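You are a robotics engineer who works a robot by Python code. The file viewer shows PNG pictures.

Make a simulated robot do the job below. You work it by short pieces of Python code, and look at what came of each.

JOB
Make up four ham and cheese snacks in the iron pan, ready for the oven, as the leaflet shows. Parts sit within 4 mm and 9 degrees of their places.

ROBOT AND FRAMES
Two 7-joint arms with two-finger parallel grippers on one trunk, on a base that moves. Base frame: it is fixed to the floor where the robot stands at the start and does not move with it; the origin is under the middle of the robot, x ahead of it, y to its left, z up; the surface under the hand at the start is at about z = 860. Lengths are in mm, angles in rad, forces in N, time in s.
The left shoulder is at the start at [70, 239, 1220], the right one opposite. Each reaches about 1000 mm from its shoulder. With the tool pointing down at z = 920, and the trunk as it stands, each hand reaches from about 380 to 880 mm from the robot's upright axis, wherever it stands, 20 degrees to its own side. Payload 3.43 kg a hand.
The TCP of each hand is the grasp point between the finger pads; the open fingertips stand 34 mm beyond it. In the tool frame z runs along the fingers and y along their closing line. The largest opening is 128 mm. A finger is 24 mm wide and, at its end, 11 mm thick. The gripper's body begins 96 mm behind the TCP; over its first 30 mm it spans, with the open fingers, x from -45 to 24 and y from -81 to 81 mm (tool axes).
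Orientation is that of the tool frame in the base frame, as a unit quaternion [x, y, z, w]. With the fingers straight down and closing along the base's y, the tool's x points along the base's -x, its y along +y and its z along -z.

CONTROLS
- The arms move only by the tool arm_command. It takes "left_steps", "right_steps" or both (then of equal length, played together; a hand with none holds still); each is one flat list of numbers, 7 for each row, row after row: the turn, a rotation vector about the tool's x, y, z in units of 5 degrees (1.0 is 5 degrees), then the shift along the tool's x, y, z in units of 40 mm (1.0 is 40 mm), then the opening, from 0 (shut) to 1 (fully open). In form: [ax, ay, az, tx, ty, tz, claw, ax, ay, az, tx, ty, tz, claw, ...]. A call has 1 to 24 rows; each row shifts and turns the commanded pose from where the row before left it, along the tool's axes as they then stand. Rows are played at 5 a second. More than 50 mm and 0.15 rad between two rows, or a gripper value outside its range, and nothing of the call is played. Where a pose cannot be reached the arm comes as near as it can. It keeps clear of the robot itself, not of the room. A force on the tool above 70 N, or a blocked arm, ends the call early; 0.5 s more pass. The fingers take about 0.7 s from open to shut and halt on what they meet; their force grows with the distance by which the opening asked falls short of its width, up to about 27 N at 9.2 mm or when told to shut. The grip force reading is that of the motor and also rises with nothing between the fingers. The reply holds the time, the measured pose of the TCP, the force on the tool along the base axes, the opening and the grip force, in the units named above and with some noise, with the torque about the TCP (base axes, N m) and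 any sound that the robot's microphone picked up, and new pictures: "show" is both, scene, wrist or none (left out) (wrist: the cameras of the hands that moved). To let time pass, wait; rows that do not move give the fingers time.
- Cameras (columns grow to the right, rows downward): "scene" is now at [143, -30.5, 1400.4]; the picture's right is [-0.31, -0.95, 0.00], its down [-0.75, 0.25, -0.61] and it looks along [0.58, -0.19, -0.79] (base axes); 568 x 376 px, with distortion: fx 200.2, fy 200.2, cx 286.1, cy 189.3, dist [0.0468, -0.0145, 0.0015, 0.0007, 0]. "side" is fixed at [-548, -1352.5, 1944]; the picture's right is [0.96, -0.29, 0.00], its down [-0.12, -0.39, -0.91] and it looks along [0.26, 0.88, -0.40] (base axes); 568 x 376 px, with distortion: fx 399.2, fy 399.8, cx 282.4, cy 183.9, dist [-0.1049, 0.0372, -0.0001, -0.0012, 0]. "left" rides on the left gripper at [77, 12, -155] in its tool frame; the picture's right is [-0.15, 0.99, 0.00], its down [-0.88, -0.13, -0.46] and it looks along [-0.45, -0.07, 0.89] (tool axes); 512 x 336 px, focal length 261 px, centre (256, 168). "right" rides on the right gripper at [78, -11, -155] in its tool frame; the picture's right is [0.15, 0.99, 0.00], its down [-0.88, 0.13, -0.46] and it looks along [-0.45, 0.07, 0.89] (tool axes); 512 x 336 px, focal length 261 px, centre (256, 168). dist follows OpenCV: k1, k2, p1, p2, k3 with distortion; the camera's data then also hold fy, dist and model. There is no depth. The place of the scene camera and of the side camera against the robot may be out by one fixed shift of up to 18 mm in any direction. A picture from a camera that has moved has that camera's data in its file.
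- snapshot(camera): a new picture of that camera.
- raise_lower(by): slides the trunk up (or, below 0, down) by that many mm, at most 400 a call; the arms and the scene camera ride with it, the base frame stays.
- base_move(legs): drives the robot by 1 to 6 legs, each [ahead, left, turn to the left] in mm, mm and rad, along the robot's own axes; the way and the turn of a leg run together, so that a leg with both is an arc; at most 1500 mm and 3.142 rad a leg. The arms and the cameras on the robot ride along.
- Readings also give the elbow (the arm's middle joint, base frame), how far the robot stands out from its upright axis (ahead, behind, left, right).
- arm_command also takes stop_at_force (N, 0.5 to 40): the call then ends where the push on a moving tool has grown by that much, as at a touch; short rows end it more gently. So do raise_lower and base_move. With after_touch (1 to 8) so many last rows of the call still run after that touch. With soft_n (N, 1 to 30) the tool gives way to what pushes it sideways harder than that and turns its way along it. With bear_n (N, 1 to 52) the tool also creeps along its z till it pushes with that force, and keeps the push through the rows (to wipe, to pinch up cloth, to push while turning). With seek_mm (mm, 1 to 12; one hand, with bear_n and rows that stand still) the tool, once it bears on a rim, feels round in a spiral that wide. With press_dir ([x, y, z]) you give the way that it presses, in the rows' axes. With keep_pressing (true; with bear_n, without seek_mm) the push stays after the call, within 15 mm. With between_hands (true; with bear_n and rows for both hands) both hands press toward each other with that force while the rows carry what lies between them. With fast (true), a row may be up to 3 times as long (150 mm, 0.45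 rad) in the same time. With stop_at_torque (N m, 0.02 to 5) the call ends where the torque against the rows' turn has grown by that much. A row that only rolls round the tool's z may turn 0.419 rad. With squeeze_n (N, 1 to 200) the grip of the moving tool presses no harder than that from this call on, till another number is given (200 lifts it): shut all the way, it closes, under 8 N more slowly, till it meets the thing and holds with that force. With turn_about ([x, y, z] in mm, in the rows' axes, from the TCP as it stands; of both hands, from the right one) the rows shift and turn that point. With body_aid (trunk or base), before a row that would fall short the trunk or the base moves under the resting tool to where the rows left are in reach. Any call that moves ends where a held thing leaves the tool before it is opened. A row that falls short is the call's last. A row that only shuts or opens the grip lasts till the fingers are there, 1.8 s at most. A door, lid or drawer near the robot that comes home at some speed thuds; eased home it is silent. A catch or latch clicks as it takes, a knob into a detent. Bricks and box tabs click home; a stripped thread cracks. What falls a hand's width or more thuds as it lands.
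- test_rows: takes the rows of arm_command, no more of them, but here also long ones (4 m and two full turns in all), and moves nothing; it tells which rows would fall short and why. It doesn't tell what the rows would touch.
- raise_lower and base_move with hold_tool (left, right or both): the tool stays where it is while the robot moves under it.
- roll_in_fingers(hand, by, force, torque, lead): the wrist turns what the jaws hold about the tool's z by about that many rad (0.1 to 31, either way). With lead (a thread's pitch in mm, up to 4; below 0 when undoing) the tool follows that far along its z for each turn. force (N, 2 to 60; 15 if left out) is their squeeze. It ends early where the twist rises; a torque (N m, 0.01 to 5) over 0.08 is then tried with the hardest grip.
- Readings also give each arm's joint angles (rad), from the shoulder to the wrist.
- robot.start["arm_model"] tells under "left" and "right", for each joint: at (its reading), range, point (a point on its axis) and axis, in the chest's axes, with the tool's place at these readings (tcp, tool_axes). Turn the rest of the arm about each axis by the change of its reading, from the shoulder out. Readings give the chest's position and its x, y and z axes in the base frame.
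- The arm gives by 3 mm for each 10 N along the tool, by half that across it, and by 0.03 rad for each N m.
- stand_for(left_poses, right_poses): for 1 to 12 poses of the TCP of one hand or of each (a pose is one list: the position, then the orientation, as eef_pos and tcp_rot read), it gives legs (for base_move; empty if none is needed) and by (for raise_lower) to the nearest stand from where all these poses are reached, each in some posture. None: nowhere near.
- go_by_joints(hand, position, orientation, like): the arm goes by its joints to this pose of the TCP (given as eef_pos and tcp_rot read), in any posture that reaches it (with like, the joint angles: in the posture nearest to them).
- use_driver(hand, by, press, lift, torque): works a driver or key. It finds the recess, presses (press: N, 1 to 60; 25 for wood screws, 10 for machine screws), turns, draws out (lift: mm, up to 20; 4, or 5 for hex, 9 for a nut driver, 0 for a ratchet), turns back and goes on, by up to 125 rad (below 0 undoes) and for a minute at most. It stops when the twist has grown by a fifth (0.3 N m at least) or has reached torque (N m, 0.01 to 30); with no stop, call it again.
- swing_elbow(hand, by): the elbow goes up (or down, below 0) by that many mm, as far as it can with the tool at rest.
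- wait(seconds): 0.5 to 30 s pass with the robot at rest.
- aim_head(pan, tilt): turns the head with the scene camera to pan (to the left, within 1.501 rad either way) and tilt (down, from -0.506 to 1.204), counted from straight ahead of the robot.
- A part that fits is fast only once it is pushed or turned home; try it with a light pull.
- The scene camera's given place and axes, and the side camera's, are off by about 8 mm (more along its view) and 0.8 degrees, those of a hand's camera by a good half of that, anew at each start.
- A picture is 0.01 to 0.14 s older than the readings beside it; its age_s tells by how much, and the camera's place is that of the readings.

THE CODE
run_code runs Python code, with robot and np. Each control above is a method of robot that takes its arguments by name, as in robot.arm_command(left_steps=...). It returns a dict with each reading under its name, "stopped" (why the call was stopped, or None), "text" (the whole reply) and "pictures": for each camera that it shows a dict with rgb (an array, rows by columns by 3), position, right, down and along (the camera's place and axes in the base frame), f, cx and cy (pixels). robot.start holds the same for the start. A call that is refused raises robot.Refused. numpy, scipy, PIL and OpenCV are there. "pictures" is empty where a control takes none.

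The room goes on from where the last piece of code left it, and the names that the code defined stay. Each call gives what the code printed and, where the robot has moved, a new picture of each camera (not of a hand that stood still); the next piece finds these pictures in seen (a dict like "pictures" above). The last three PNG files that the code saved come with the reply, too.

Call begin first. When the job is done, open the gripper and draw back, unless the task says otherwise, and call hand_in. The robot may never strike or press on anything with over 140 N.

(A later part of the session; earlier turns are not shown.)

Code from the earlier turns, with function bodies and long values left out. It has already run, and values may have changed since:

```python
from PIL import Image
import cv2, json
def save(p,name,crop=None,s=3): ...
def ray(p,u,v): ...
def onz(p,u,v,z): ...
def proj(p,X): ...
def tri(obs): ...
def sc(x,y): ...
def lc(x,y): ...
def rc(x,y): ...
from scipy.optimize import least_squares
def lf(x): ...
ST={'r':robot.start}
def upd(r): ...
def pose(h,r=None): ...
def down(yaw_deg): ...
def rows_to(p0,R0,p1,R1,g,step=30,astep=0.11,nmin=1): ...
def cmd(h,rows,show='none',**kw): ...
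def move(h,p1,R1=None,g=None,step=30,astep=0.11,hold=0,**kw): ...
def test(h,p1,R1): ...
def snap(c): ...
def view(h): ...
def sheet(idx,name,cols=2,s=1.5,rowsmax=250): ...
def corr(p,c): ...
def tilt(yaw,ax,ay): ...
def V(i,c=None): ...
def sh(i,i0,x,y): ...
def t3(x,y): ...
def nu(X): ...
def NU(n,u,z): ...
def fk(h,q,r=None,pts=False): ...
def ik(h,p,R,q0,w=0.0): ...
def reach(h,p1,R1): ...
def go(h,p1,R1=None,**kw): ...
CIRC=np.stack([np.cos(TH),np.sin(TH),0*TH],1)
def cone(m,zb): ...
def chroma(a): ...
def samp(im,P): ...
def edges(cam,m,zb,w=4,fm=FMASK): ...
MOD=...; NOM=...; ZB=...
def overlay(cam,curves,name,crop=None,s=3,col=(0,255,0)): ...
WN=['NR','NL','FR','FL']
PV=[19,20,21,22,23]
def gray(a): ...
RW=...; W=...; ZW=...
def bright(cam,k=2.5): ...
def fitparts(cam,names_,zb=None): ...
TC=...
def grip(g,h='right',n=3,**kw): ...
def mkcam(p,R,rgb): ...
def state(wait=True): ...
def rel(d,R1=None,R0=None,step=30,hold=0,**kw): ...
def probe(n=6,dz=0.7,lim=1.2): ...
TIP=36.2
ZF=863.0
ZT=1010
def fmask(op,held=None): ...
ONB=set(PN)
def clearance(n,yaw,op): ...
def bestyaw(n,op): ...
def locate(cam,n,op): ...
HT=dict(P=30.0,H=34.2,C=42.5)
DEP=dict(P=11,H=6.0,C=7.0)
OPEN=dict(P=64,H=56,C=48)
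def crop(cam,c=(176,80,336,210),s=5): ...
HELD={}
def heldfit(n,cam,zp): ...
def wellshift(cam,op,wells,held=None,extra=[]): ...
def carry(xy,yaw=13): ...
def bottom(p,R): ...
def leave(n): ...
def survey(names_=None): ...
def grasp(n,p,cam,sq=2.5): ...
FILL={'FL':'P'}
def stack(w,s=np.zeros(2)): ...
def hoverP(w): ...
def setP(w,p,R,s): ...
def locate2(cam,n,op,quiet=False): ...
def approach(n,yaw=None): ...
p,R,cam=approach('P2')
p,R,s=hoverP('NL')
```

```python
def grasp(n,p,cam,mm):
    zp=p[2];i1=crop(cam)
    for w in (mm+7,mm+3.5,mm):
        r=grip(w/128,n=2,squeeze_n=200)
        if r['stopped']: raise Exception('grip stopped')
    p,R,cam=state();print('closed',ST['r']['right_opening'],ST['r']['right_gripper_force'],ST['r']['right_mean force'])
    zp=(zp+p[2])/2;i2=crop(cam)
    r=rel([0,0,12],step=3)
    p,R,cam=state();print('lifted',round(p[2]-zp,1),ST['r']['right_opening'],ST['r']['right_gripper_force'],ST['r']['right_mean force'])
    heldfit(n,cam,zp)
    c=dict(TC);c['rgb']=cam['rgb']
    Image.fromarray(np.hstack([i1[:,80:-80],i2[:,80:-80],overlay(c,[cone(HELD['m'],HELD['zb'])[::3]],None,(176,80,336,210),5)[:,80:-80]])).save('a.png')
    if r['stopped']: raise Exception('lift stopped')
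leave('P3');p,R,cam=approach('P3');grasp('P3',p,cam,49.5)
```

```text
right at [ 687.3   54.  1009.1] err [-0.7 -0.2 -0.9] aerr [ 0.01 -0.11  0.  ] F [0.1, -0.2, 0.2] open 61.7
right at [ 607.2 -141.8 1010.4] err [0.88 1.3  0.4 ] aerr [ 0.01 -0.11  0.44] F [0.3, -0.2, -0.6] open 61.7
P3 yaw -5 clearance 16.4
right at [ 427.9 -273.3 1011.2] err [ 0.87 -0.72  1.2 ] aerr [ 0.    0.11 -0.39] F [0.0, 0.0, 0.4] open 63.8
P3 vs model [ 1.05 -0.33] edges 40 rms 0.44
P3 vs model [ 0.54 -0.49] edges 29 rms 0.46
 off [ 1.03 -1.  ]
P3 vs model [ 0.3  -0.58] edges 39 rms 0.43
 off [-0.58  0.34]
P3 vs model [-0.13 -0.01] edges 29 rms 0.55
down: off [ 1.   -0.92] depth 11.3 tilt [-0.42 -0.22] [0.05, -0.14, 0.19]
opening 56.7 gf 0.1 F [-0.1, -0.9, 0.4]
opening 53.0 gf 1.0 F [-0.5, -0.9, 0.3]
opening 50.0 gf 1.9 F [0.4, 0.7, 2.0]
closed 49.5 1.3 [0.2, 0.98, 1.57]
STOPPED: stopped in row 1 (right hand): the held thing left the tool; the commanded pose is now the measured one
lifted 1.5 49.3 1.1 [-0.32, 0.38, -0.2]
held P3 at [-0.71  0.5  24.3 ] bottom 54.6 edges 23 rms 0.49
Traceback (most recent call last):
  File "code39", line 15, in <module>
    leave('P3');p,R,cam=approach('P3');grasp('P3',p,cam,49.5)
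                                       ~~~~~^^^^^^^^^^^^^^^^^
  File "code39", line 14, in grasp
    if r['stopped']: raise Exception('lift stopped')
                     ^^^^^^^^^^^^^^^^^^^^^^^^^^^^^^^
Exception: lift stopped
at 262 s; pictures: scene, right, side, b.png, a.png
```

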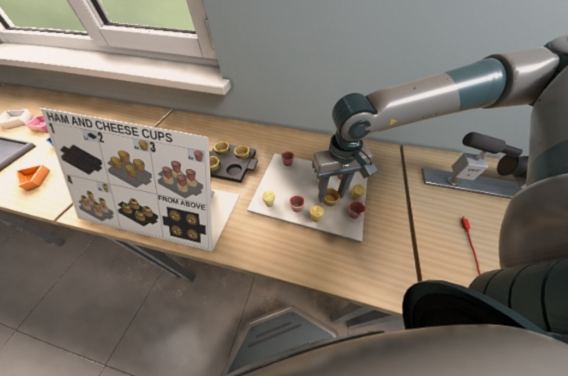

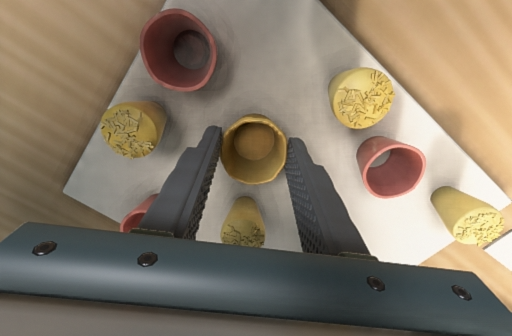

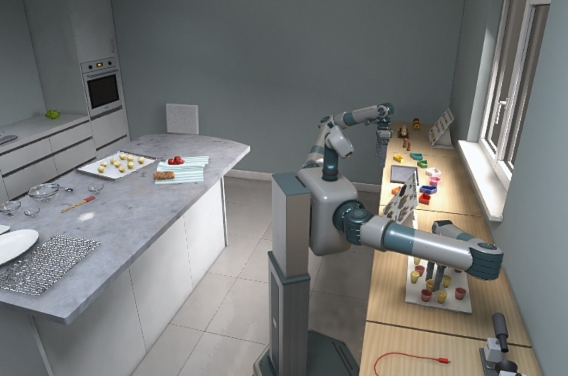

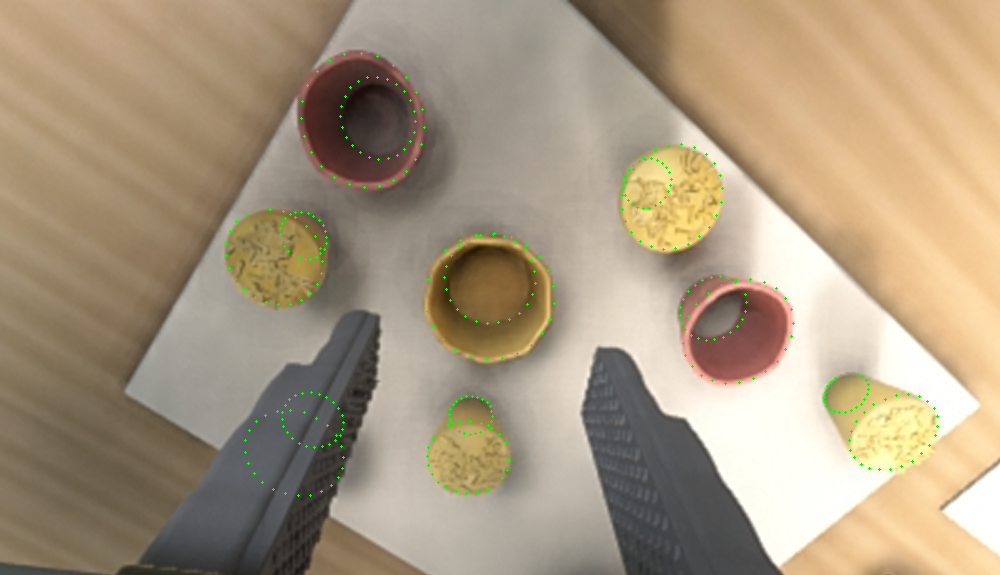

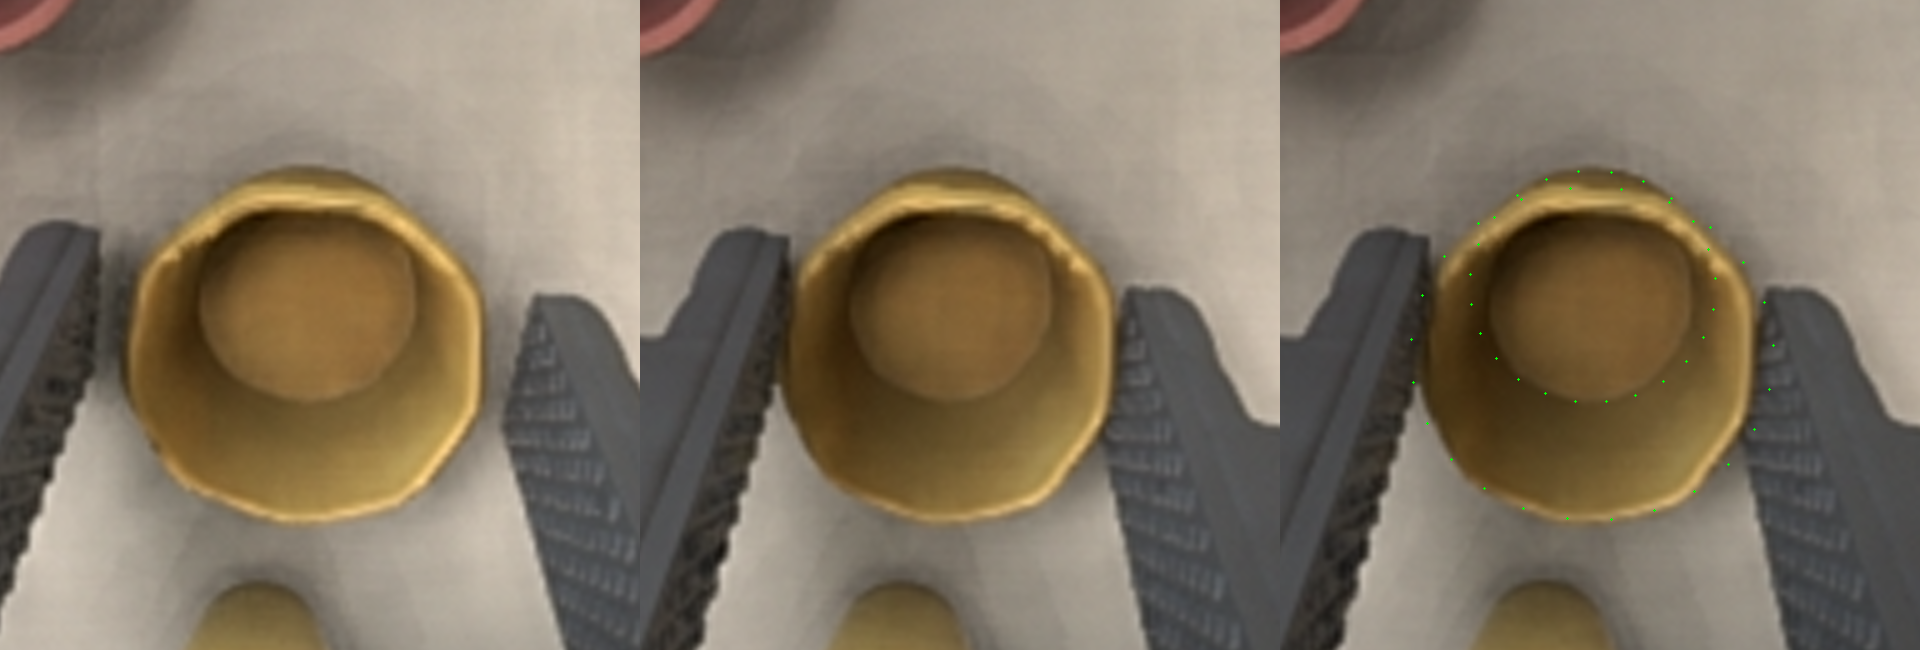

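```python
p0_,R,cam=state();i1=crop(cam)
r=rel([0,0,10],step=2.5)
p,R,cam=state();print(p-p0_,ST['r']['right_opening'],ST['r']['right_gripper_force'])
Image.fromarray(np.hstack([i1,crop(cam)])).save('a.png')
```

```text
[0.25 2.36 9.85] 49.3 1.1
at 265 s; pictures: scene, right, side, a.png
```

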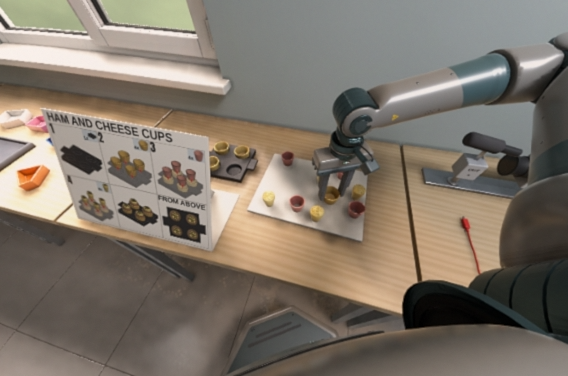

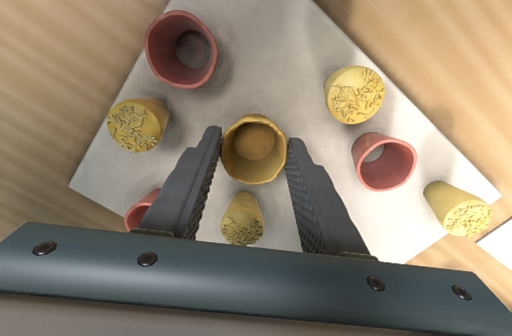

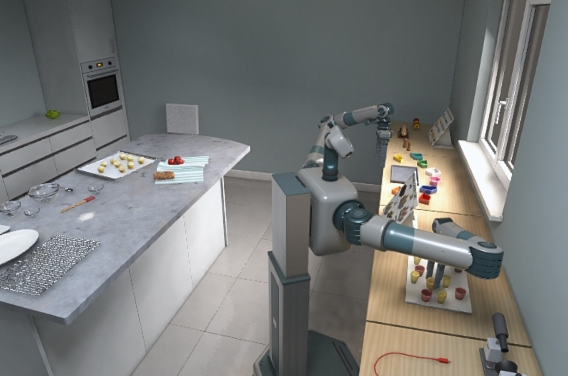

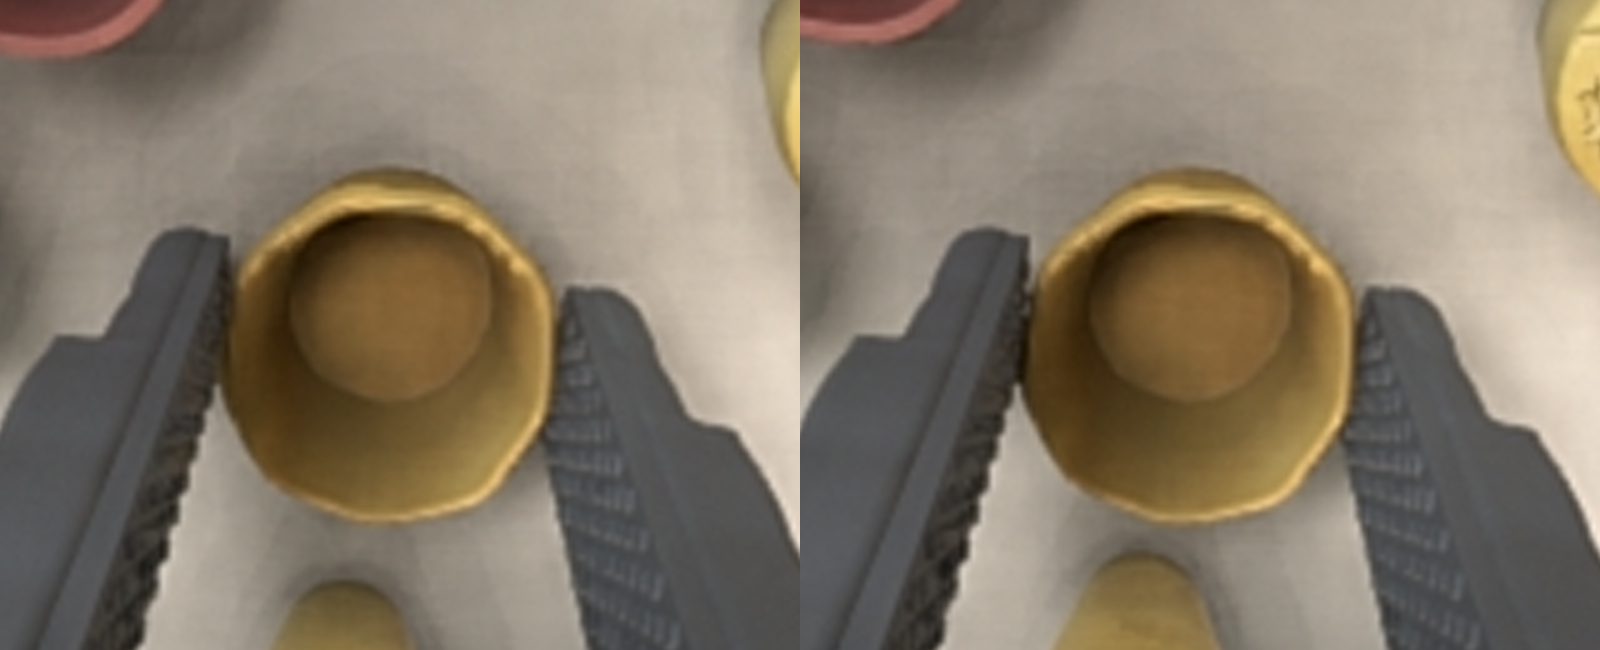

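```python
def cupedges(cam,w,s,fm): return edges(cam,np.r_[W[w]+s,ZF+30,26.2,23.4],ZW,w=3.5,fm=fm)
def cupshift(cam,op,wells,held=None,each=False):
    fm=fmask(op,held);s=np.zeros(2)
    for it in range(2):
        E={w:cupedges(cam,w,s,fm) for w in wells};E={w:e for w,e in E.items() if len(e)>5}
        if sum(map(len,E.values()))<12: print('few cup edges');return None
        f=lambda x,ws: np.concatenate([(proj(cam,cone(np.r_[W[w]+x,ZF+30,26.2,23.4],ZW))@E[w][:,:2].T).max(0)-E[w][:,2] for w in ws]+[x*0.3])
        r=least_squares(lambda x:f(x,E),s,loss='soft_l1',f_scale=.7);s=r.x
    print(' cups shift',s,{w:len(e) for w,e in E.items()},r.fun.std().round(2))
    if each:
        for w in E: print('   ',w,least_squares(lambda x:f(x,[w]),s,loss='soft_l1',f_scale=.7).x-s)
    return s
upd(robot.wait(seconds=3));p,R,cam=state();i2=crop(cam)
print('drift',cv2.phaseCorrelate(i1[150:540,240:540].mean(2),i2[150:540,240:540].mean(2)))
p,R,s=hoverP('NR')
p,R,cam=state();cupshift(cam,49,list(FILL),cone(HELD['m'],HELD['zb']),True)
```

```text
drift ((-0.039817512503248054, 0.014135307141600606), 0.8614537609192886)
right at [ 427.2 -271.4 1008.7] err [ 0.  -0.3 -1.3] aerr [0. 0. 0.] F [-1.0, 0.1, -0.3] open 49.3
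right at [ 578.9 -185.6 1010.5] err [-0.92 -0.1   0.5 ] aerr [0.21 0.14 0.21] F [0.3, -0.1, -0.2] open 49.3
right at [ 646.   -13.2 1009. ] err [ 1.83 -0.08 -1.  ] aerr [-0.1  -0.13 -0.48] F [-0.3, -0.1, -0.7] open 49.3
 wells shift [-0.46 -0.41] 28 0.56
off [-0.59  1.42] [644.29 -14.95 898.82] 49.3 1.5
 cups shift [-0.3  -1.86] {'FL': 9, 'NL': 9} 0.64
    FL [-1.47 -0.15]
    NL [2.24 1.66]
at 279 s; pictures: scene, right, side, a.png
```

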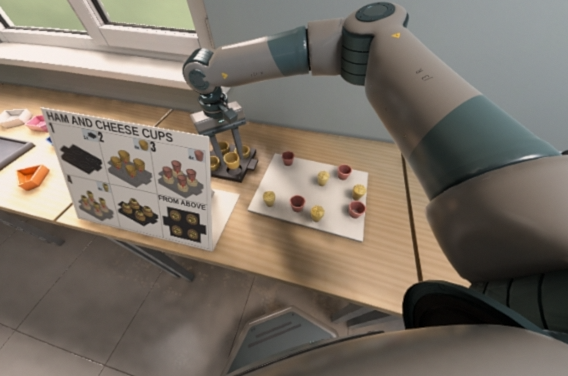

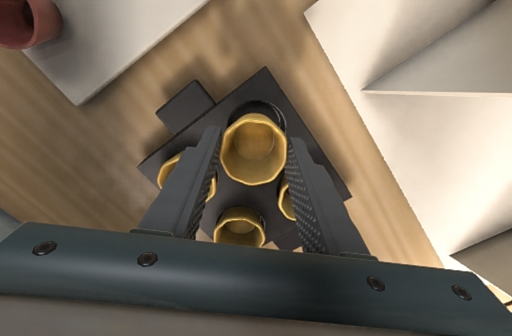

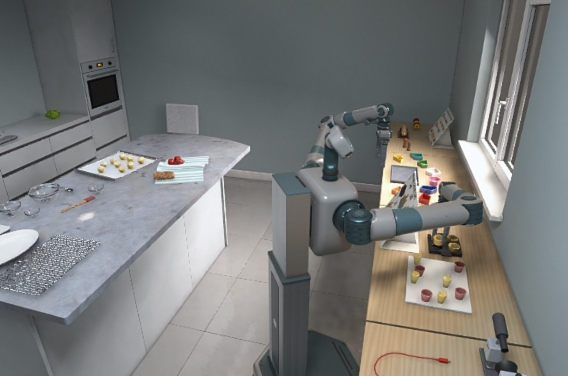

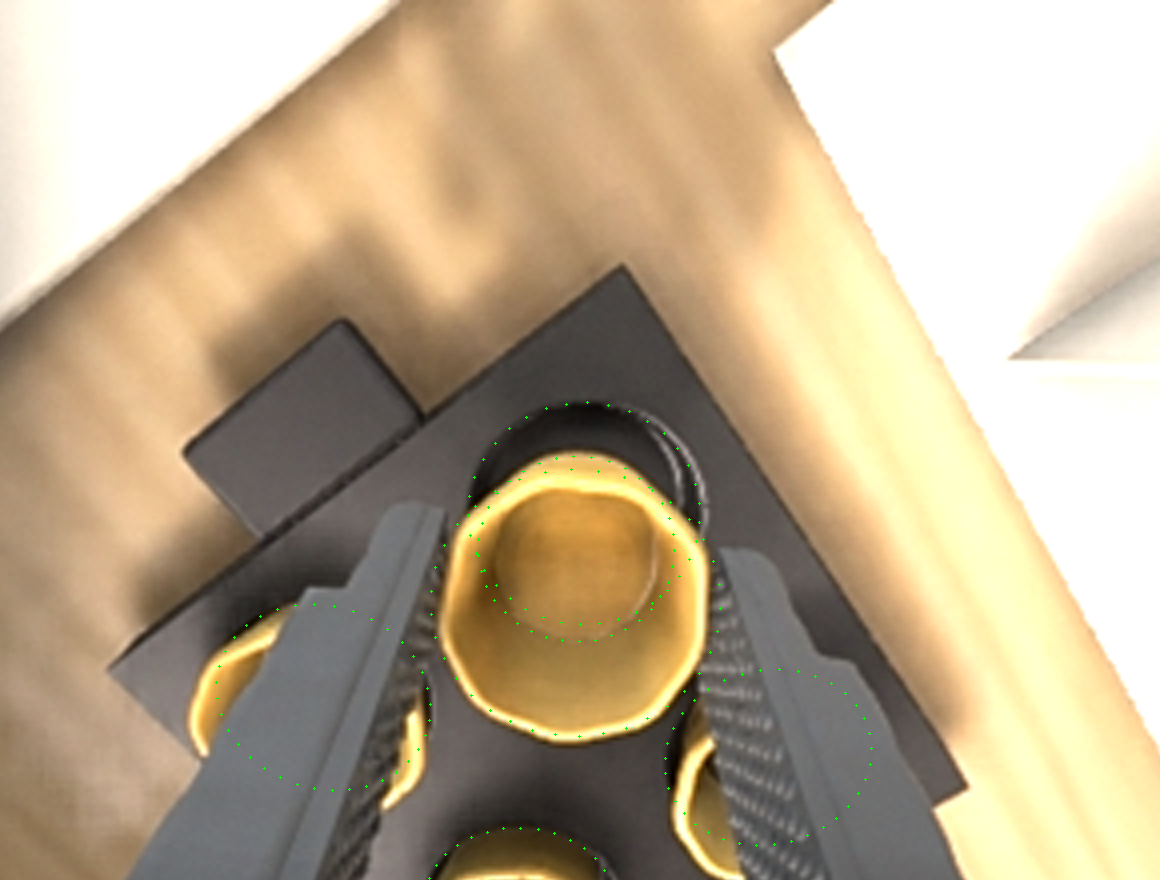

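```python
PC=np.mean([W[w] for w in WN],0);e1=(W['FR']+W['FL']-W['NR']-W['NL']);e2=(W['NL']+W['FL']-W['NR']-W['FR'])
ang=(np.arctan2(e1[1],e1[0])+np.arctan2(e2[1],e2[0])-np.pi/2)/2;e1=np.array([np.cos(ang),np.sin(ang)]);e2=np.array([-e1[1],e1[0]]);print(PC,np.degrees(ang))
def panedges(cam,fm,half,s):
    g=gray(cam);fm=fm.astype(float);out=[]
    for k,(nrm,tan) in enumerate([(e1,e2),(-e1,e2),(e2,e1),(-e2,e1)]):
        z=ZW if (cam['position'][:2]-PC)@nrm<half[k] else 860.
        for t in np.arange(-72,73,3):
            if k>=2 and abs(t)<34: continue
            ss=np.arange(-3.5,3.51,.1);X=PC+s+tan*t+nrm*(half[k]+ss)[:,None];P=proj(cam,np.c_[X,np.full(len(X),z)])
            if P.min()<1 or P[:,0].max()>510 or P[:,1].max()>334 or samp(fm,P).max()>0: continue
            v=samp(g,P);gr=np.gradient(v);j=np.argmax(gr)
            if 4<j<len(ss)-5 and v[-1]-v[0]>20 and v[0]<110: out.append((k,t,(X[j]-PC)@nrm,z))
    return np.array(out)
NR4=np.array([e1,-e1,e2,-e2]);half=np.full(4,78.)
acc=[]
for i in PV:
    cam_=V(i);s_=wellshift(cam_,128,WN);o=panedges(cam_,fmask(128),half,s_)
    for k in range(4):
        m=o[:,0]==k
        if m.sum()>5: v=np.median(o[m,2])-NR4[k]@s_;acc.append((k,o[m,3][0],v));print(i,k,o[m,3][0].round(),m.sum(),v.round(2),o[m,2].std().round(2))
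```

```text
[699.46  -0.54] -32.082743232420235
 wells shift [ 0.67 -0.25] 273 0.4
19 0 877.0 49 77.6 0.28
19 1 877.0 24 78.3 0.19
19 2 877.0 26 78.1 0.32
19 3 860.0 11 78.2 0.18
 wells shift [-0.06  0.3 ] 288 0.41
20 0 877.0 38 77.8 0.27
20 1 877.0 42 78.4 0.13
20 2 877.0 20 78.1 0.22
 wells shift [-0.15 -0.31] 260 0.38
21 0 877.0 49 77.8 0.27
21 1 877.0 29 78.2 0.16
21 2 877.0 26 77.8 0.24
21 3 877.0 6 78.1 0.16
 wells shift [-0.97 -0.31] 245 0.53
22 0 877.0 49 77.6 0.31
22 2 877.0 20 78.0 0.21
22 3 877.0 15 78.4 0.74
 wells shift [0.25 0.77] 210 0.41
23 0 877.0 49 77.6 0.26
23 1 877.0 22 78.35 0.14
23 3 877.0 22 78.1 0.31
at 279 s; pictures: none, as the robot has not moved
```

```python
half=np.array([77.7,78.3,78.0,78.1])
def panshift(cam,op,held=None):
    fm=fmask(op,held)
    for v in FILL: cv2.fillConvexPoly(fm,cv2.convexHull(np.round(proj(cam,stack(v))).astype(np.int32)),1)
    s=np.zeros(2)
    for it in range(2):
        o=panedges(cam,fm,half,s)
        if len(o)<12: raise Exception('pan outline not seen')
        k=o[:,0].astype(int)
        if (k<2).sum()<4 or (k>=2).sum()<4: raise Exception('pan outline one-sided')
        r=least_squares(lambda x:NR4[k]@x-(o[:,2]-half[k]),s,loss='soft_l1',f_scale=.3);s=r.x
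    print(' pan shift',s,np.bincount(k,minlength=4),r.fun.std().round(2))
    return s
def setP(w):
    hp=cone(HELD['m'],HELD['zb']);p,R,cam=state();s=panshift(cam,49,hp)
    b=bottom(p,R);r=rel(np.r_[W[w]+s-b[:2],ZF+4-b[2]],down(13),R,step=3,stop_at_force=1.8)
    for it in range(3):
        p,R,cam=state();s=panshift(cam,49,hp);b=bottom(p,R);d=W[w]+s-b[:2];print('off',d,b,ST['r']['right_mean force'])
        if b[2]>ZF+8: raise Exception('stopped high')
        if np.abs(d).max()<0.6 or it==2: break
        rel(np.r_[d,0],down(13),R)
    r=rel([0,0,-(b[2]-ZF)-1.5],step=0.7,stop_at_force=1.2)
    p,R,cam=state();s=panshift(cam,49,hp);b=bottom(p,R);d=W[w]+s-b[:2];print('down: off',d,b,ST['r']['right_mean force'],ST['r']['right_opening'])
    i1=crop(cam)
    if b[2]>ZF+2: raise Exception('not down')
    grip(62/128,n=3);rel([0,0,30],step=6);ONB.discard(HELD['n']);FILL[w]='P'
    p,R,cam=state();s=panshift(cam,62)
    i2=overlay(cam,[cone(np.r_[W[w]+s,ZF+30,26.5,20.9],ZF)[::3]],None,(176,50,336,180),5)
    Image.fromarray(np.hstack([i1,i2])).save('b.png')
setP('NR')
p,R=pose('right');go('right',[p[0],p[1],990],R)
go('right',NU(615,380,985),down(13),g=1.0,hold=4)
p,R,cam=state();s=panshift(cam,128);cupshift(cam,128,WN,None,True);print(s)
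overlay(cam,[cone(np.r_[W[w]+s,ZF+30,26.5,20.9],ZF)[::3] for w in WN],'a.png',(120,0,400,220),5);
```

```text
pan shift [-0.5  -0.27] [ 4 25  0 12] 0.25
 pan shift [-0.31 -0.7 ] [ 0 20  0 13] 0.12
off [-1.12 -1.43] [644.98 -12.39 866.97] [-0.13, 0.14, -0.28]
 pan shift [-0.   -0.18] [ 4 19  0 13] 0.31
off [ 0.99 -0.07] [643.17 -13.23 867.66] [-0.3, 0.29, -0.26]
 pan shift [-0.13 -0.18] [ 1 20  0 13] 0.17
off [-0.96  0.26] [645.   -13.56 866.61] [-0.22, 0.04, -0.06]
STOPPED: stopped in row 8 (right hand): the force on the tool changed by as much as was asked; the commanded pose now lies on the row's line, as far along as the tool got
 pan shift [-0.53 -0.57] [ 3 19  0 13] 0.25
down: off [-0.1   0.11] [643.74 -13.8  864.03] [0.09, -0.29, -0.24] 49.3
opening 61.5 gf 0.1 F [0.5, -0.3, -0.8]
 pan shift [-0.62 -0.3 ] [ 2 23  0 13] 0.13
right at [645.5 -13.5 990.5] err [ 0.5 -0.1  0.5] aerr [0. 0. 0.] F [0.3, 0.0, 0.1] open 61.5
right at [721.9  -3.3 986.6] err [-1.02  0.41  1.6 ] aerr [-0.13  0.1  -0.03] F [0.9, 0.2, -0.7] open 127.7
 pan shift [-0.2   0.61] [37 39 14  9] 0.22
 cups shift [ 1.7  -1.41] {'NR': 18, 'NL': 19, 'FR': 18, 'FL': 10} 0.74
    NR [-0.11  0.17]
    NL [0.29 0.  ]
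    FR [-0.07  0.3 ]
    FL [-1.71 -0.44]
[-0.2   0.61]
at 294 s; pictures: scene, right, side, b.png, a.png
```

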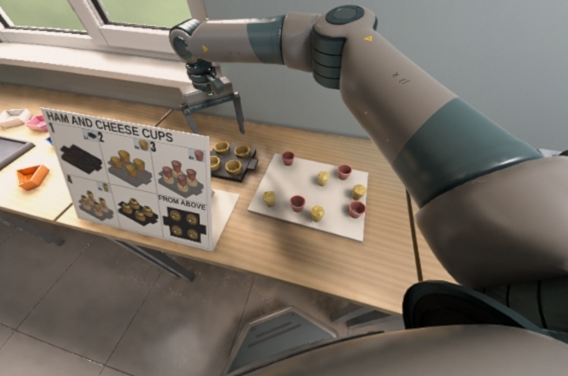

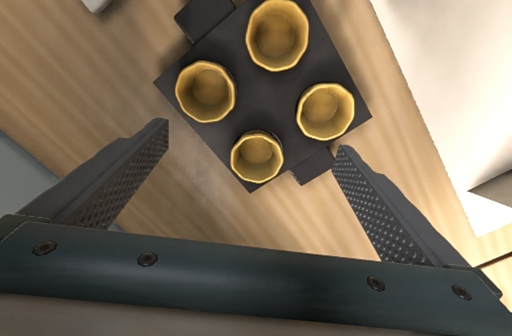

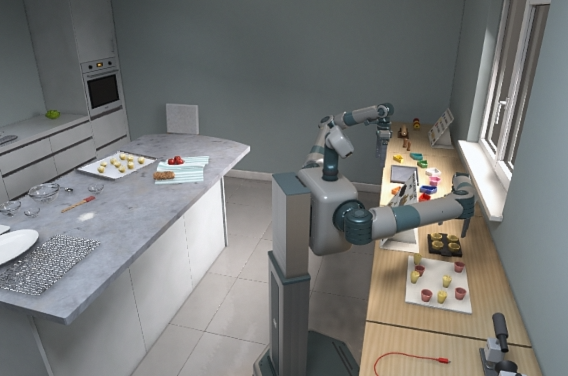

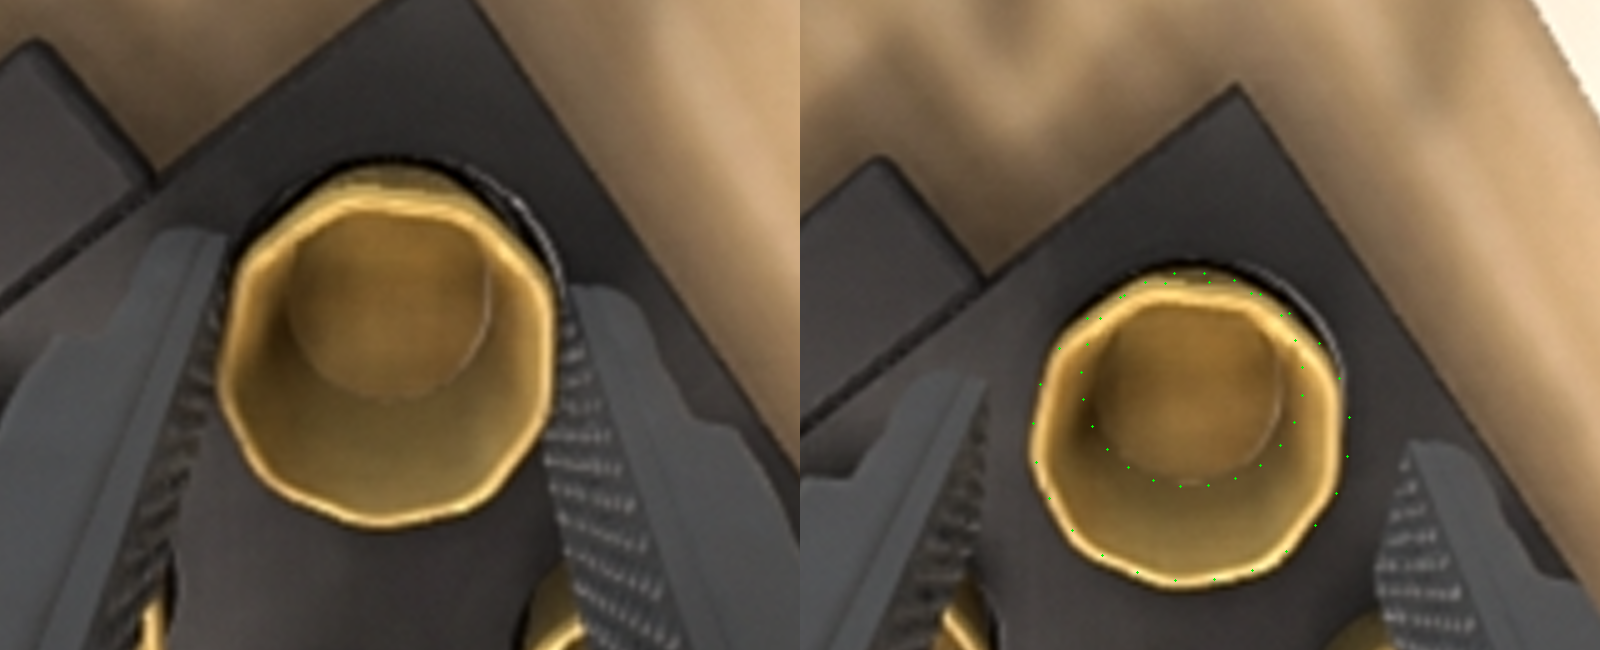

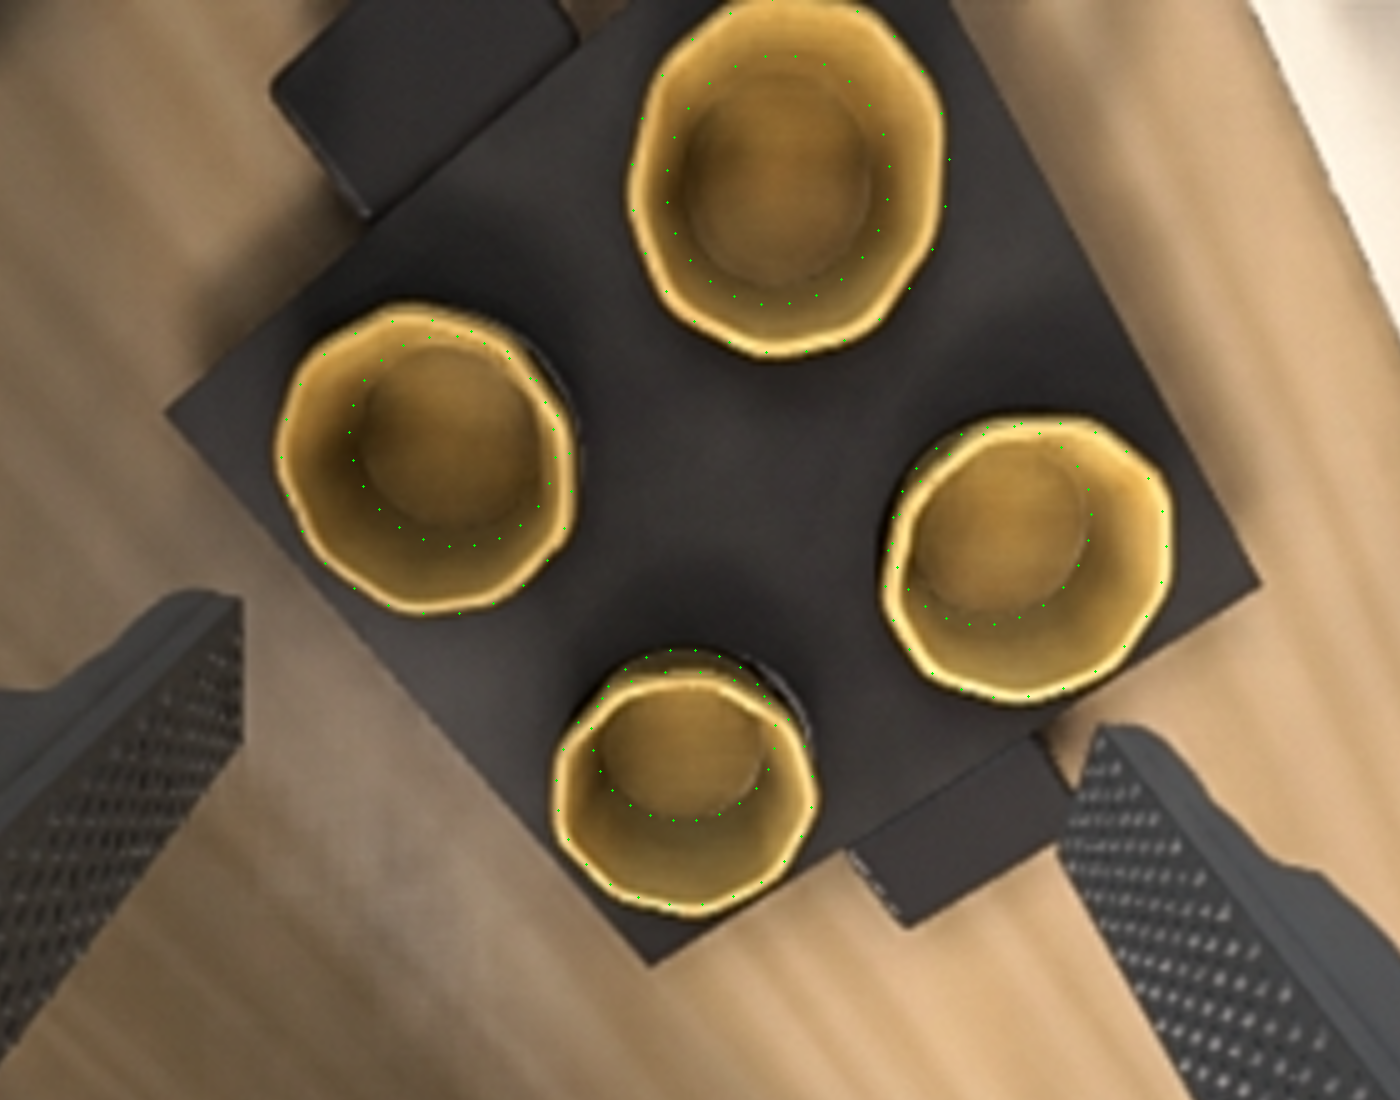

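```python
DEP['H']=5.5
def grasp(n,p,cam,mm):
    zp=p[2];i1=crop(cam)
    for w in (mm+7,mm+3.5,mm):
        r=grip(w/128,n=2,squeeze_n=200)
    upd(robot.wait(seconds=1.0))
    p,R,cam=state();print('closed',ST['r']['right_opening'],ST['r']['right_gripper_force'],ST['r']['right_mean force'])
    zp=(zp+p[2])/2;i2=crop(cam)
    r=rel([0,0,10],step=2.5)
    if r['stopped']:
        p,R,cam=state();r=rel([0,0,zp+10-p[2]],step=2.5)
    p,R,cam=state();print('lifted',round(p[2]-zp,1),ST['r']['right_opening'],ST['r']['right_gripper_force'],ST['r']['right_mean force'])
    heldfit(n,cam,zp)
    c=dict(TC);c['rgb']=cam['rgb'];i3=crop(cam)
    print('slip px',np.array(cv2.phaseCorrelate(i2[200:480,290:500].mean(2),i3[200:480,290:500].mean(2))[0])/5)
    Image.fromarray(np.hstack([i1[:,80:-80],i2[:,80:-80],overlay(c,[cone(HELD['m'],HELD['zb'])[::3]],None,(176,80,336,210),5)[:,80:-80]])).save('a.png')
    if r['stopped']: raise Exception('lift stopped')
leave('H4');p,R,cam=approach('H4');grasp('H4',p,cam,41)
```

```text
right at [ 721.9   -3.1 1008.8] err [ 0.1  0.3 -1.2] aerr [ 0.13 -0.1   0.  ] F [-0.7, -0.5, -0.2] open 127.7
H4 yaw 5 clearance 99
right at [ 625.3 -202.7 1010.7] err [ 2.31 -1.09  0.7 ] aerr [-0.11 -0.12  0.16] F [-0.1, 0.0, 1.3] open 56.1
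H4 vs model [-0.57  0.04] edges 38 rms 0.66
H4 vs model [-0.32  0.24] edges 38 rms 0.6
 off [-0.76  0.2 ]
H4 vs model [ 0.21 -0.16] edges 37 rms 0.55
 off [0.46 0.13]
H4 vs model [-0.61  0.5 ] edges 25 rms 0.5
down: off [ 0.34 -0.32] depth 5.8 tilt [-0.29  0.24] [0.03, 0.12, 0.03]
opening 48.3 gf 0.1 F [0.9, -0.3, -0.2]
opening 45.1 gf 1.8 F [0.8, 0.1, 0.3]
opening 43.7 gf 6.0 F [0.6, -0.6, 1.7]
closed 43.7 6.3 [0.8, 0.19, 2.4]
lifted 9.8 43.7 6.5 [-0.35, -0.24, 0.03]
held H4 at [-0.85  0.37 30.48] bottom 64.8 edges 19 rms 0.29
slip px [-0.01  0.  ]
at 307 s; pictures: scene, right, side, b.png, a.png
```

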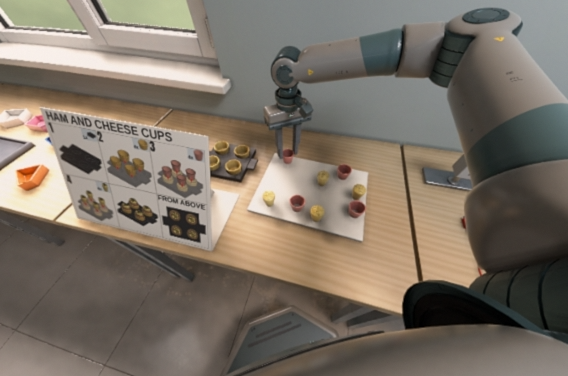

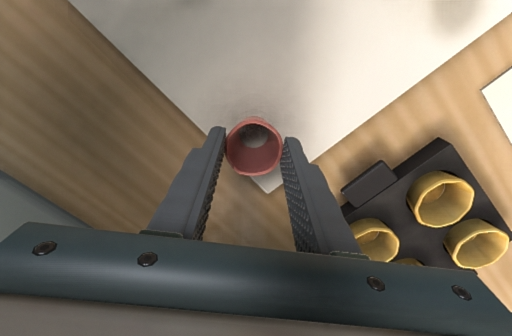

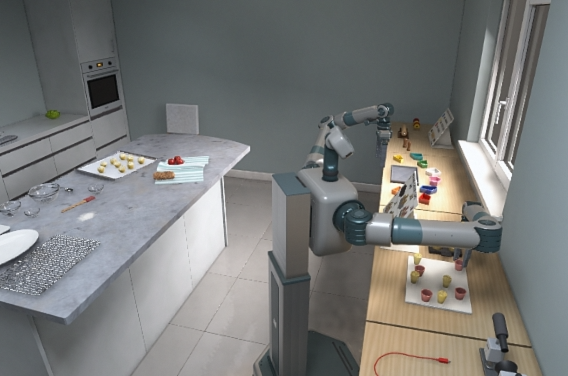

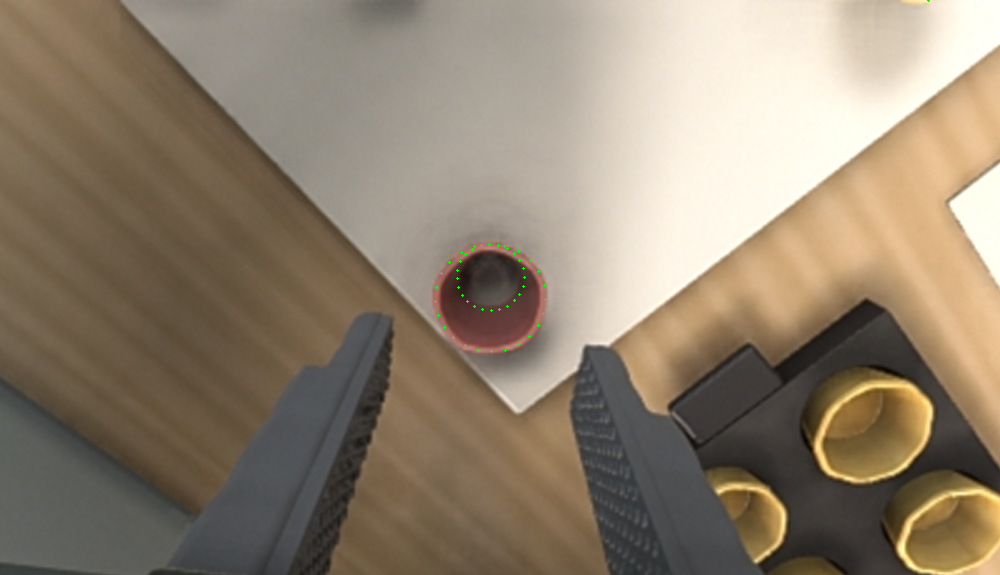

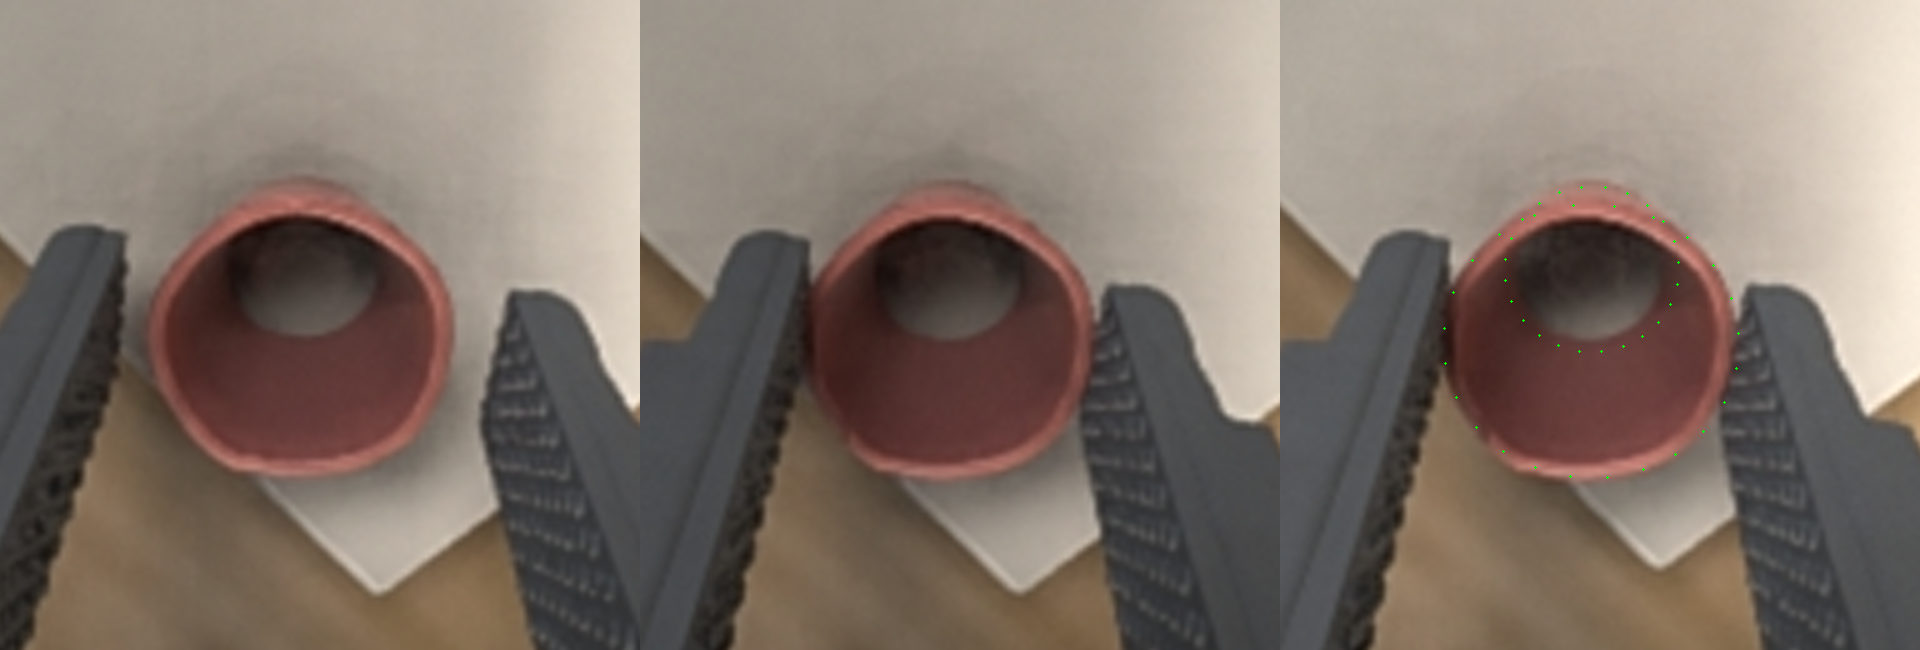

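```python
ZS=ZF+3.0
def heldpts(): return cone(HELD['m'],HELD['zb'])
def align(w,tol=0.55,n=3,gain=0.8):
    op=ST['r']['right_opening']
    for it in range(n):
        p,R,cam=state();s=panshift(cam,op,heldpts());b=bottom(p,R);d=W[w]+s-b[:2];print('off',d,'bottom',b[2].round(1),'F',ST['r']['right_mean force'],'tilt',np.degrees(R.apply([0,0,1])[:2]))
        if np.abs(d).max()<tol or it==n-1: break
        rel(np.r_[d*gain,0],down(13),R)
    return p,R,cam,s,b,d
def hoverX(w):
    k=HELD['n'][0];HELD['m'][1]*=0.3
    carry(W[w]);p,R,cam=state();s=panshift(cam,ST['r']['right_opening'],heldpts())
    if np.abs(s).max()>2.5: raise Exception('pan moved?')
    zr=dict(H=893,C=900.5)[k]
    r=rel(np.r_[W[w],zr+10]-bottom(p,R),down(13),R,step=12,stop_at_force=3)
    p,R,cam,s,b,d=align(w,0.8,2)
    im=overlay(cam,[np.r_[W[w]+s,zr]+dict(H=26.3,C=22.2)[k]*CIRC[::2]],None,(176,60,336,190),5)
    r=rel(np.r_[d*0.8,ZS+5-b[2]],down(13),R,step=3,stop_at_force=1.8)
    p,R,cam,s,b,d=align(w)
    Image.fromarray(np.hstack([im,crop(cam,(176,60,336,190))])).save('a.png')
    return b
def setX(w,b):
    k=HELD['n'][0]
    if b[2]>ZS+8: raise Exception('stopped high')
    r=rel([0,0,-(b[2]-ZS)-2],step=0.7,stop_at_force=1.2)
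    p,R,cam,s,b,d=align(w,n=1);print('tips at',p[2]-TIP)
    return crop(cam),b
def release(w,i1):
    k=HELD['n'][0];op=OPEN[k]
    grip(op/128,n=3);p,R,cam=state();i2=crop(cam)
    rel([0,0,30],step=6);ONB.discard(HELD['n']);FILL[w]=k
    p,R,cam=state();s=panshift(cam,op)
    i3=overlay(cam,[cone(np.r_[W[w]+s,ZS+HT[k],NOM[k][1:]],ZS)[::3]],None,(176,50,336,180),5)
    Image.fromarray(np.hstack([i[:,80:-80] for i in(i1,i2,i3)])).save('b.png')
b=hoverX('FL');i1,b=setX('FL',b);Image.fromarray(i1).save('b.png')
```

```text
right at [ 624.  -201.4 1010.4] err [-0.6 -0.5  0.4] aerr [-0.    0.11  0.  ] F [-0.2, 0.0, -0.8] open 43.7
right at [ 754.    13.4 1010.9] err [-0.69  1.35  0.9 ] aerr [-0.06 -0.47 -0.37] F [0.3, -0.3, -0.5] open 43.7
 pan shift [-0.87  0.68] [29 24 13 13] 0.21
 pan shift [-0.01 -0.34] [28 23  8 12] 0.16
off [-0.77  0.98] bottom 902.9 F [-0.2, 0.09, -0.71] tilt [-0.14  0.06]
 pan shift [-0.2   0.43] [25 23 11 12] 0.17
off [-0.06  0.26] bottom 903.1 F [-0.24, -0.12, -0.21] tilt [-0.09  0.11]
 pan shift [-0.28  0.7 ] [25 22 12 11] 0.15
off [-0.16 -0.15] bottom 872.3 F [-0.14, 0.15, 0.03] tilt [-0.18 -0.05]
STOPPED: stopped in row 6 (right hand): the force on the tool changed by as much as was asked; the commanded pose now lies on the row's line, as far along as the tool got
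 pan shift [-0.35  1.05] [26 21 13 11] 0.16
off [-0.13 -0.18] bottom 869.0 F [-0.44, -0.47, 0.82] tilt [-0.2  -0.01]
tips at 897.5402798297334
at 323 s; pictures: scene, right, side, a.png, b.png
```

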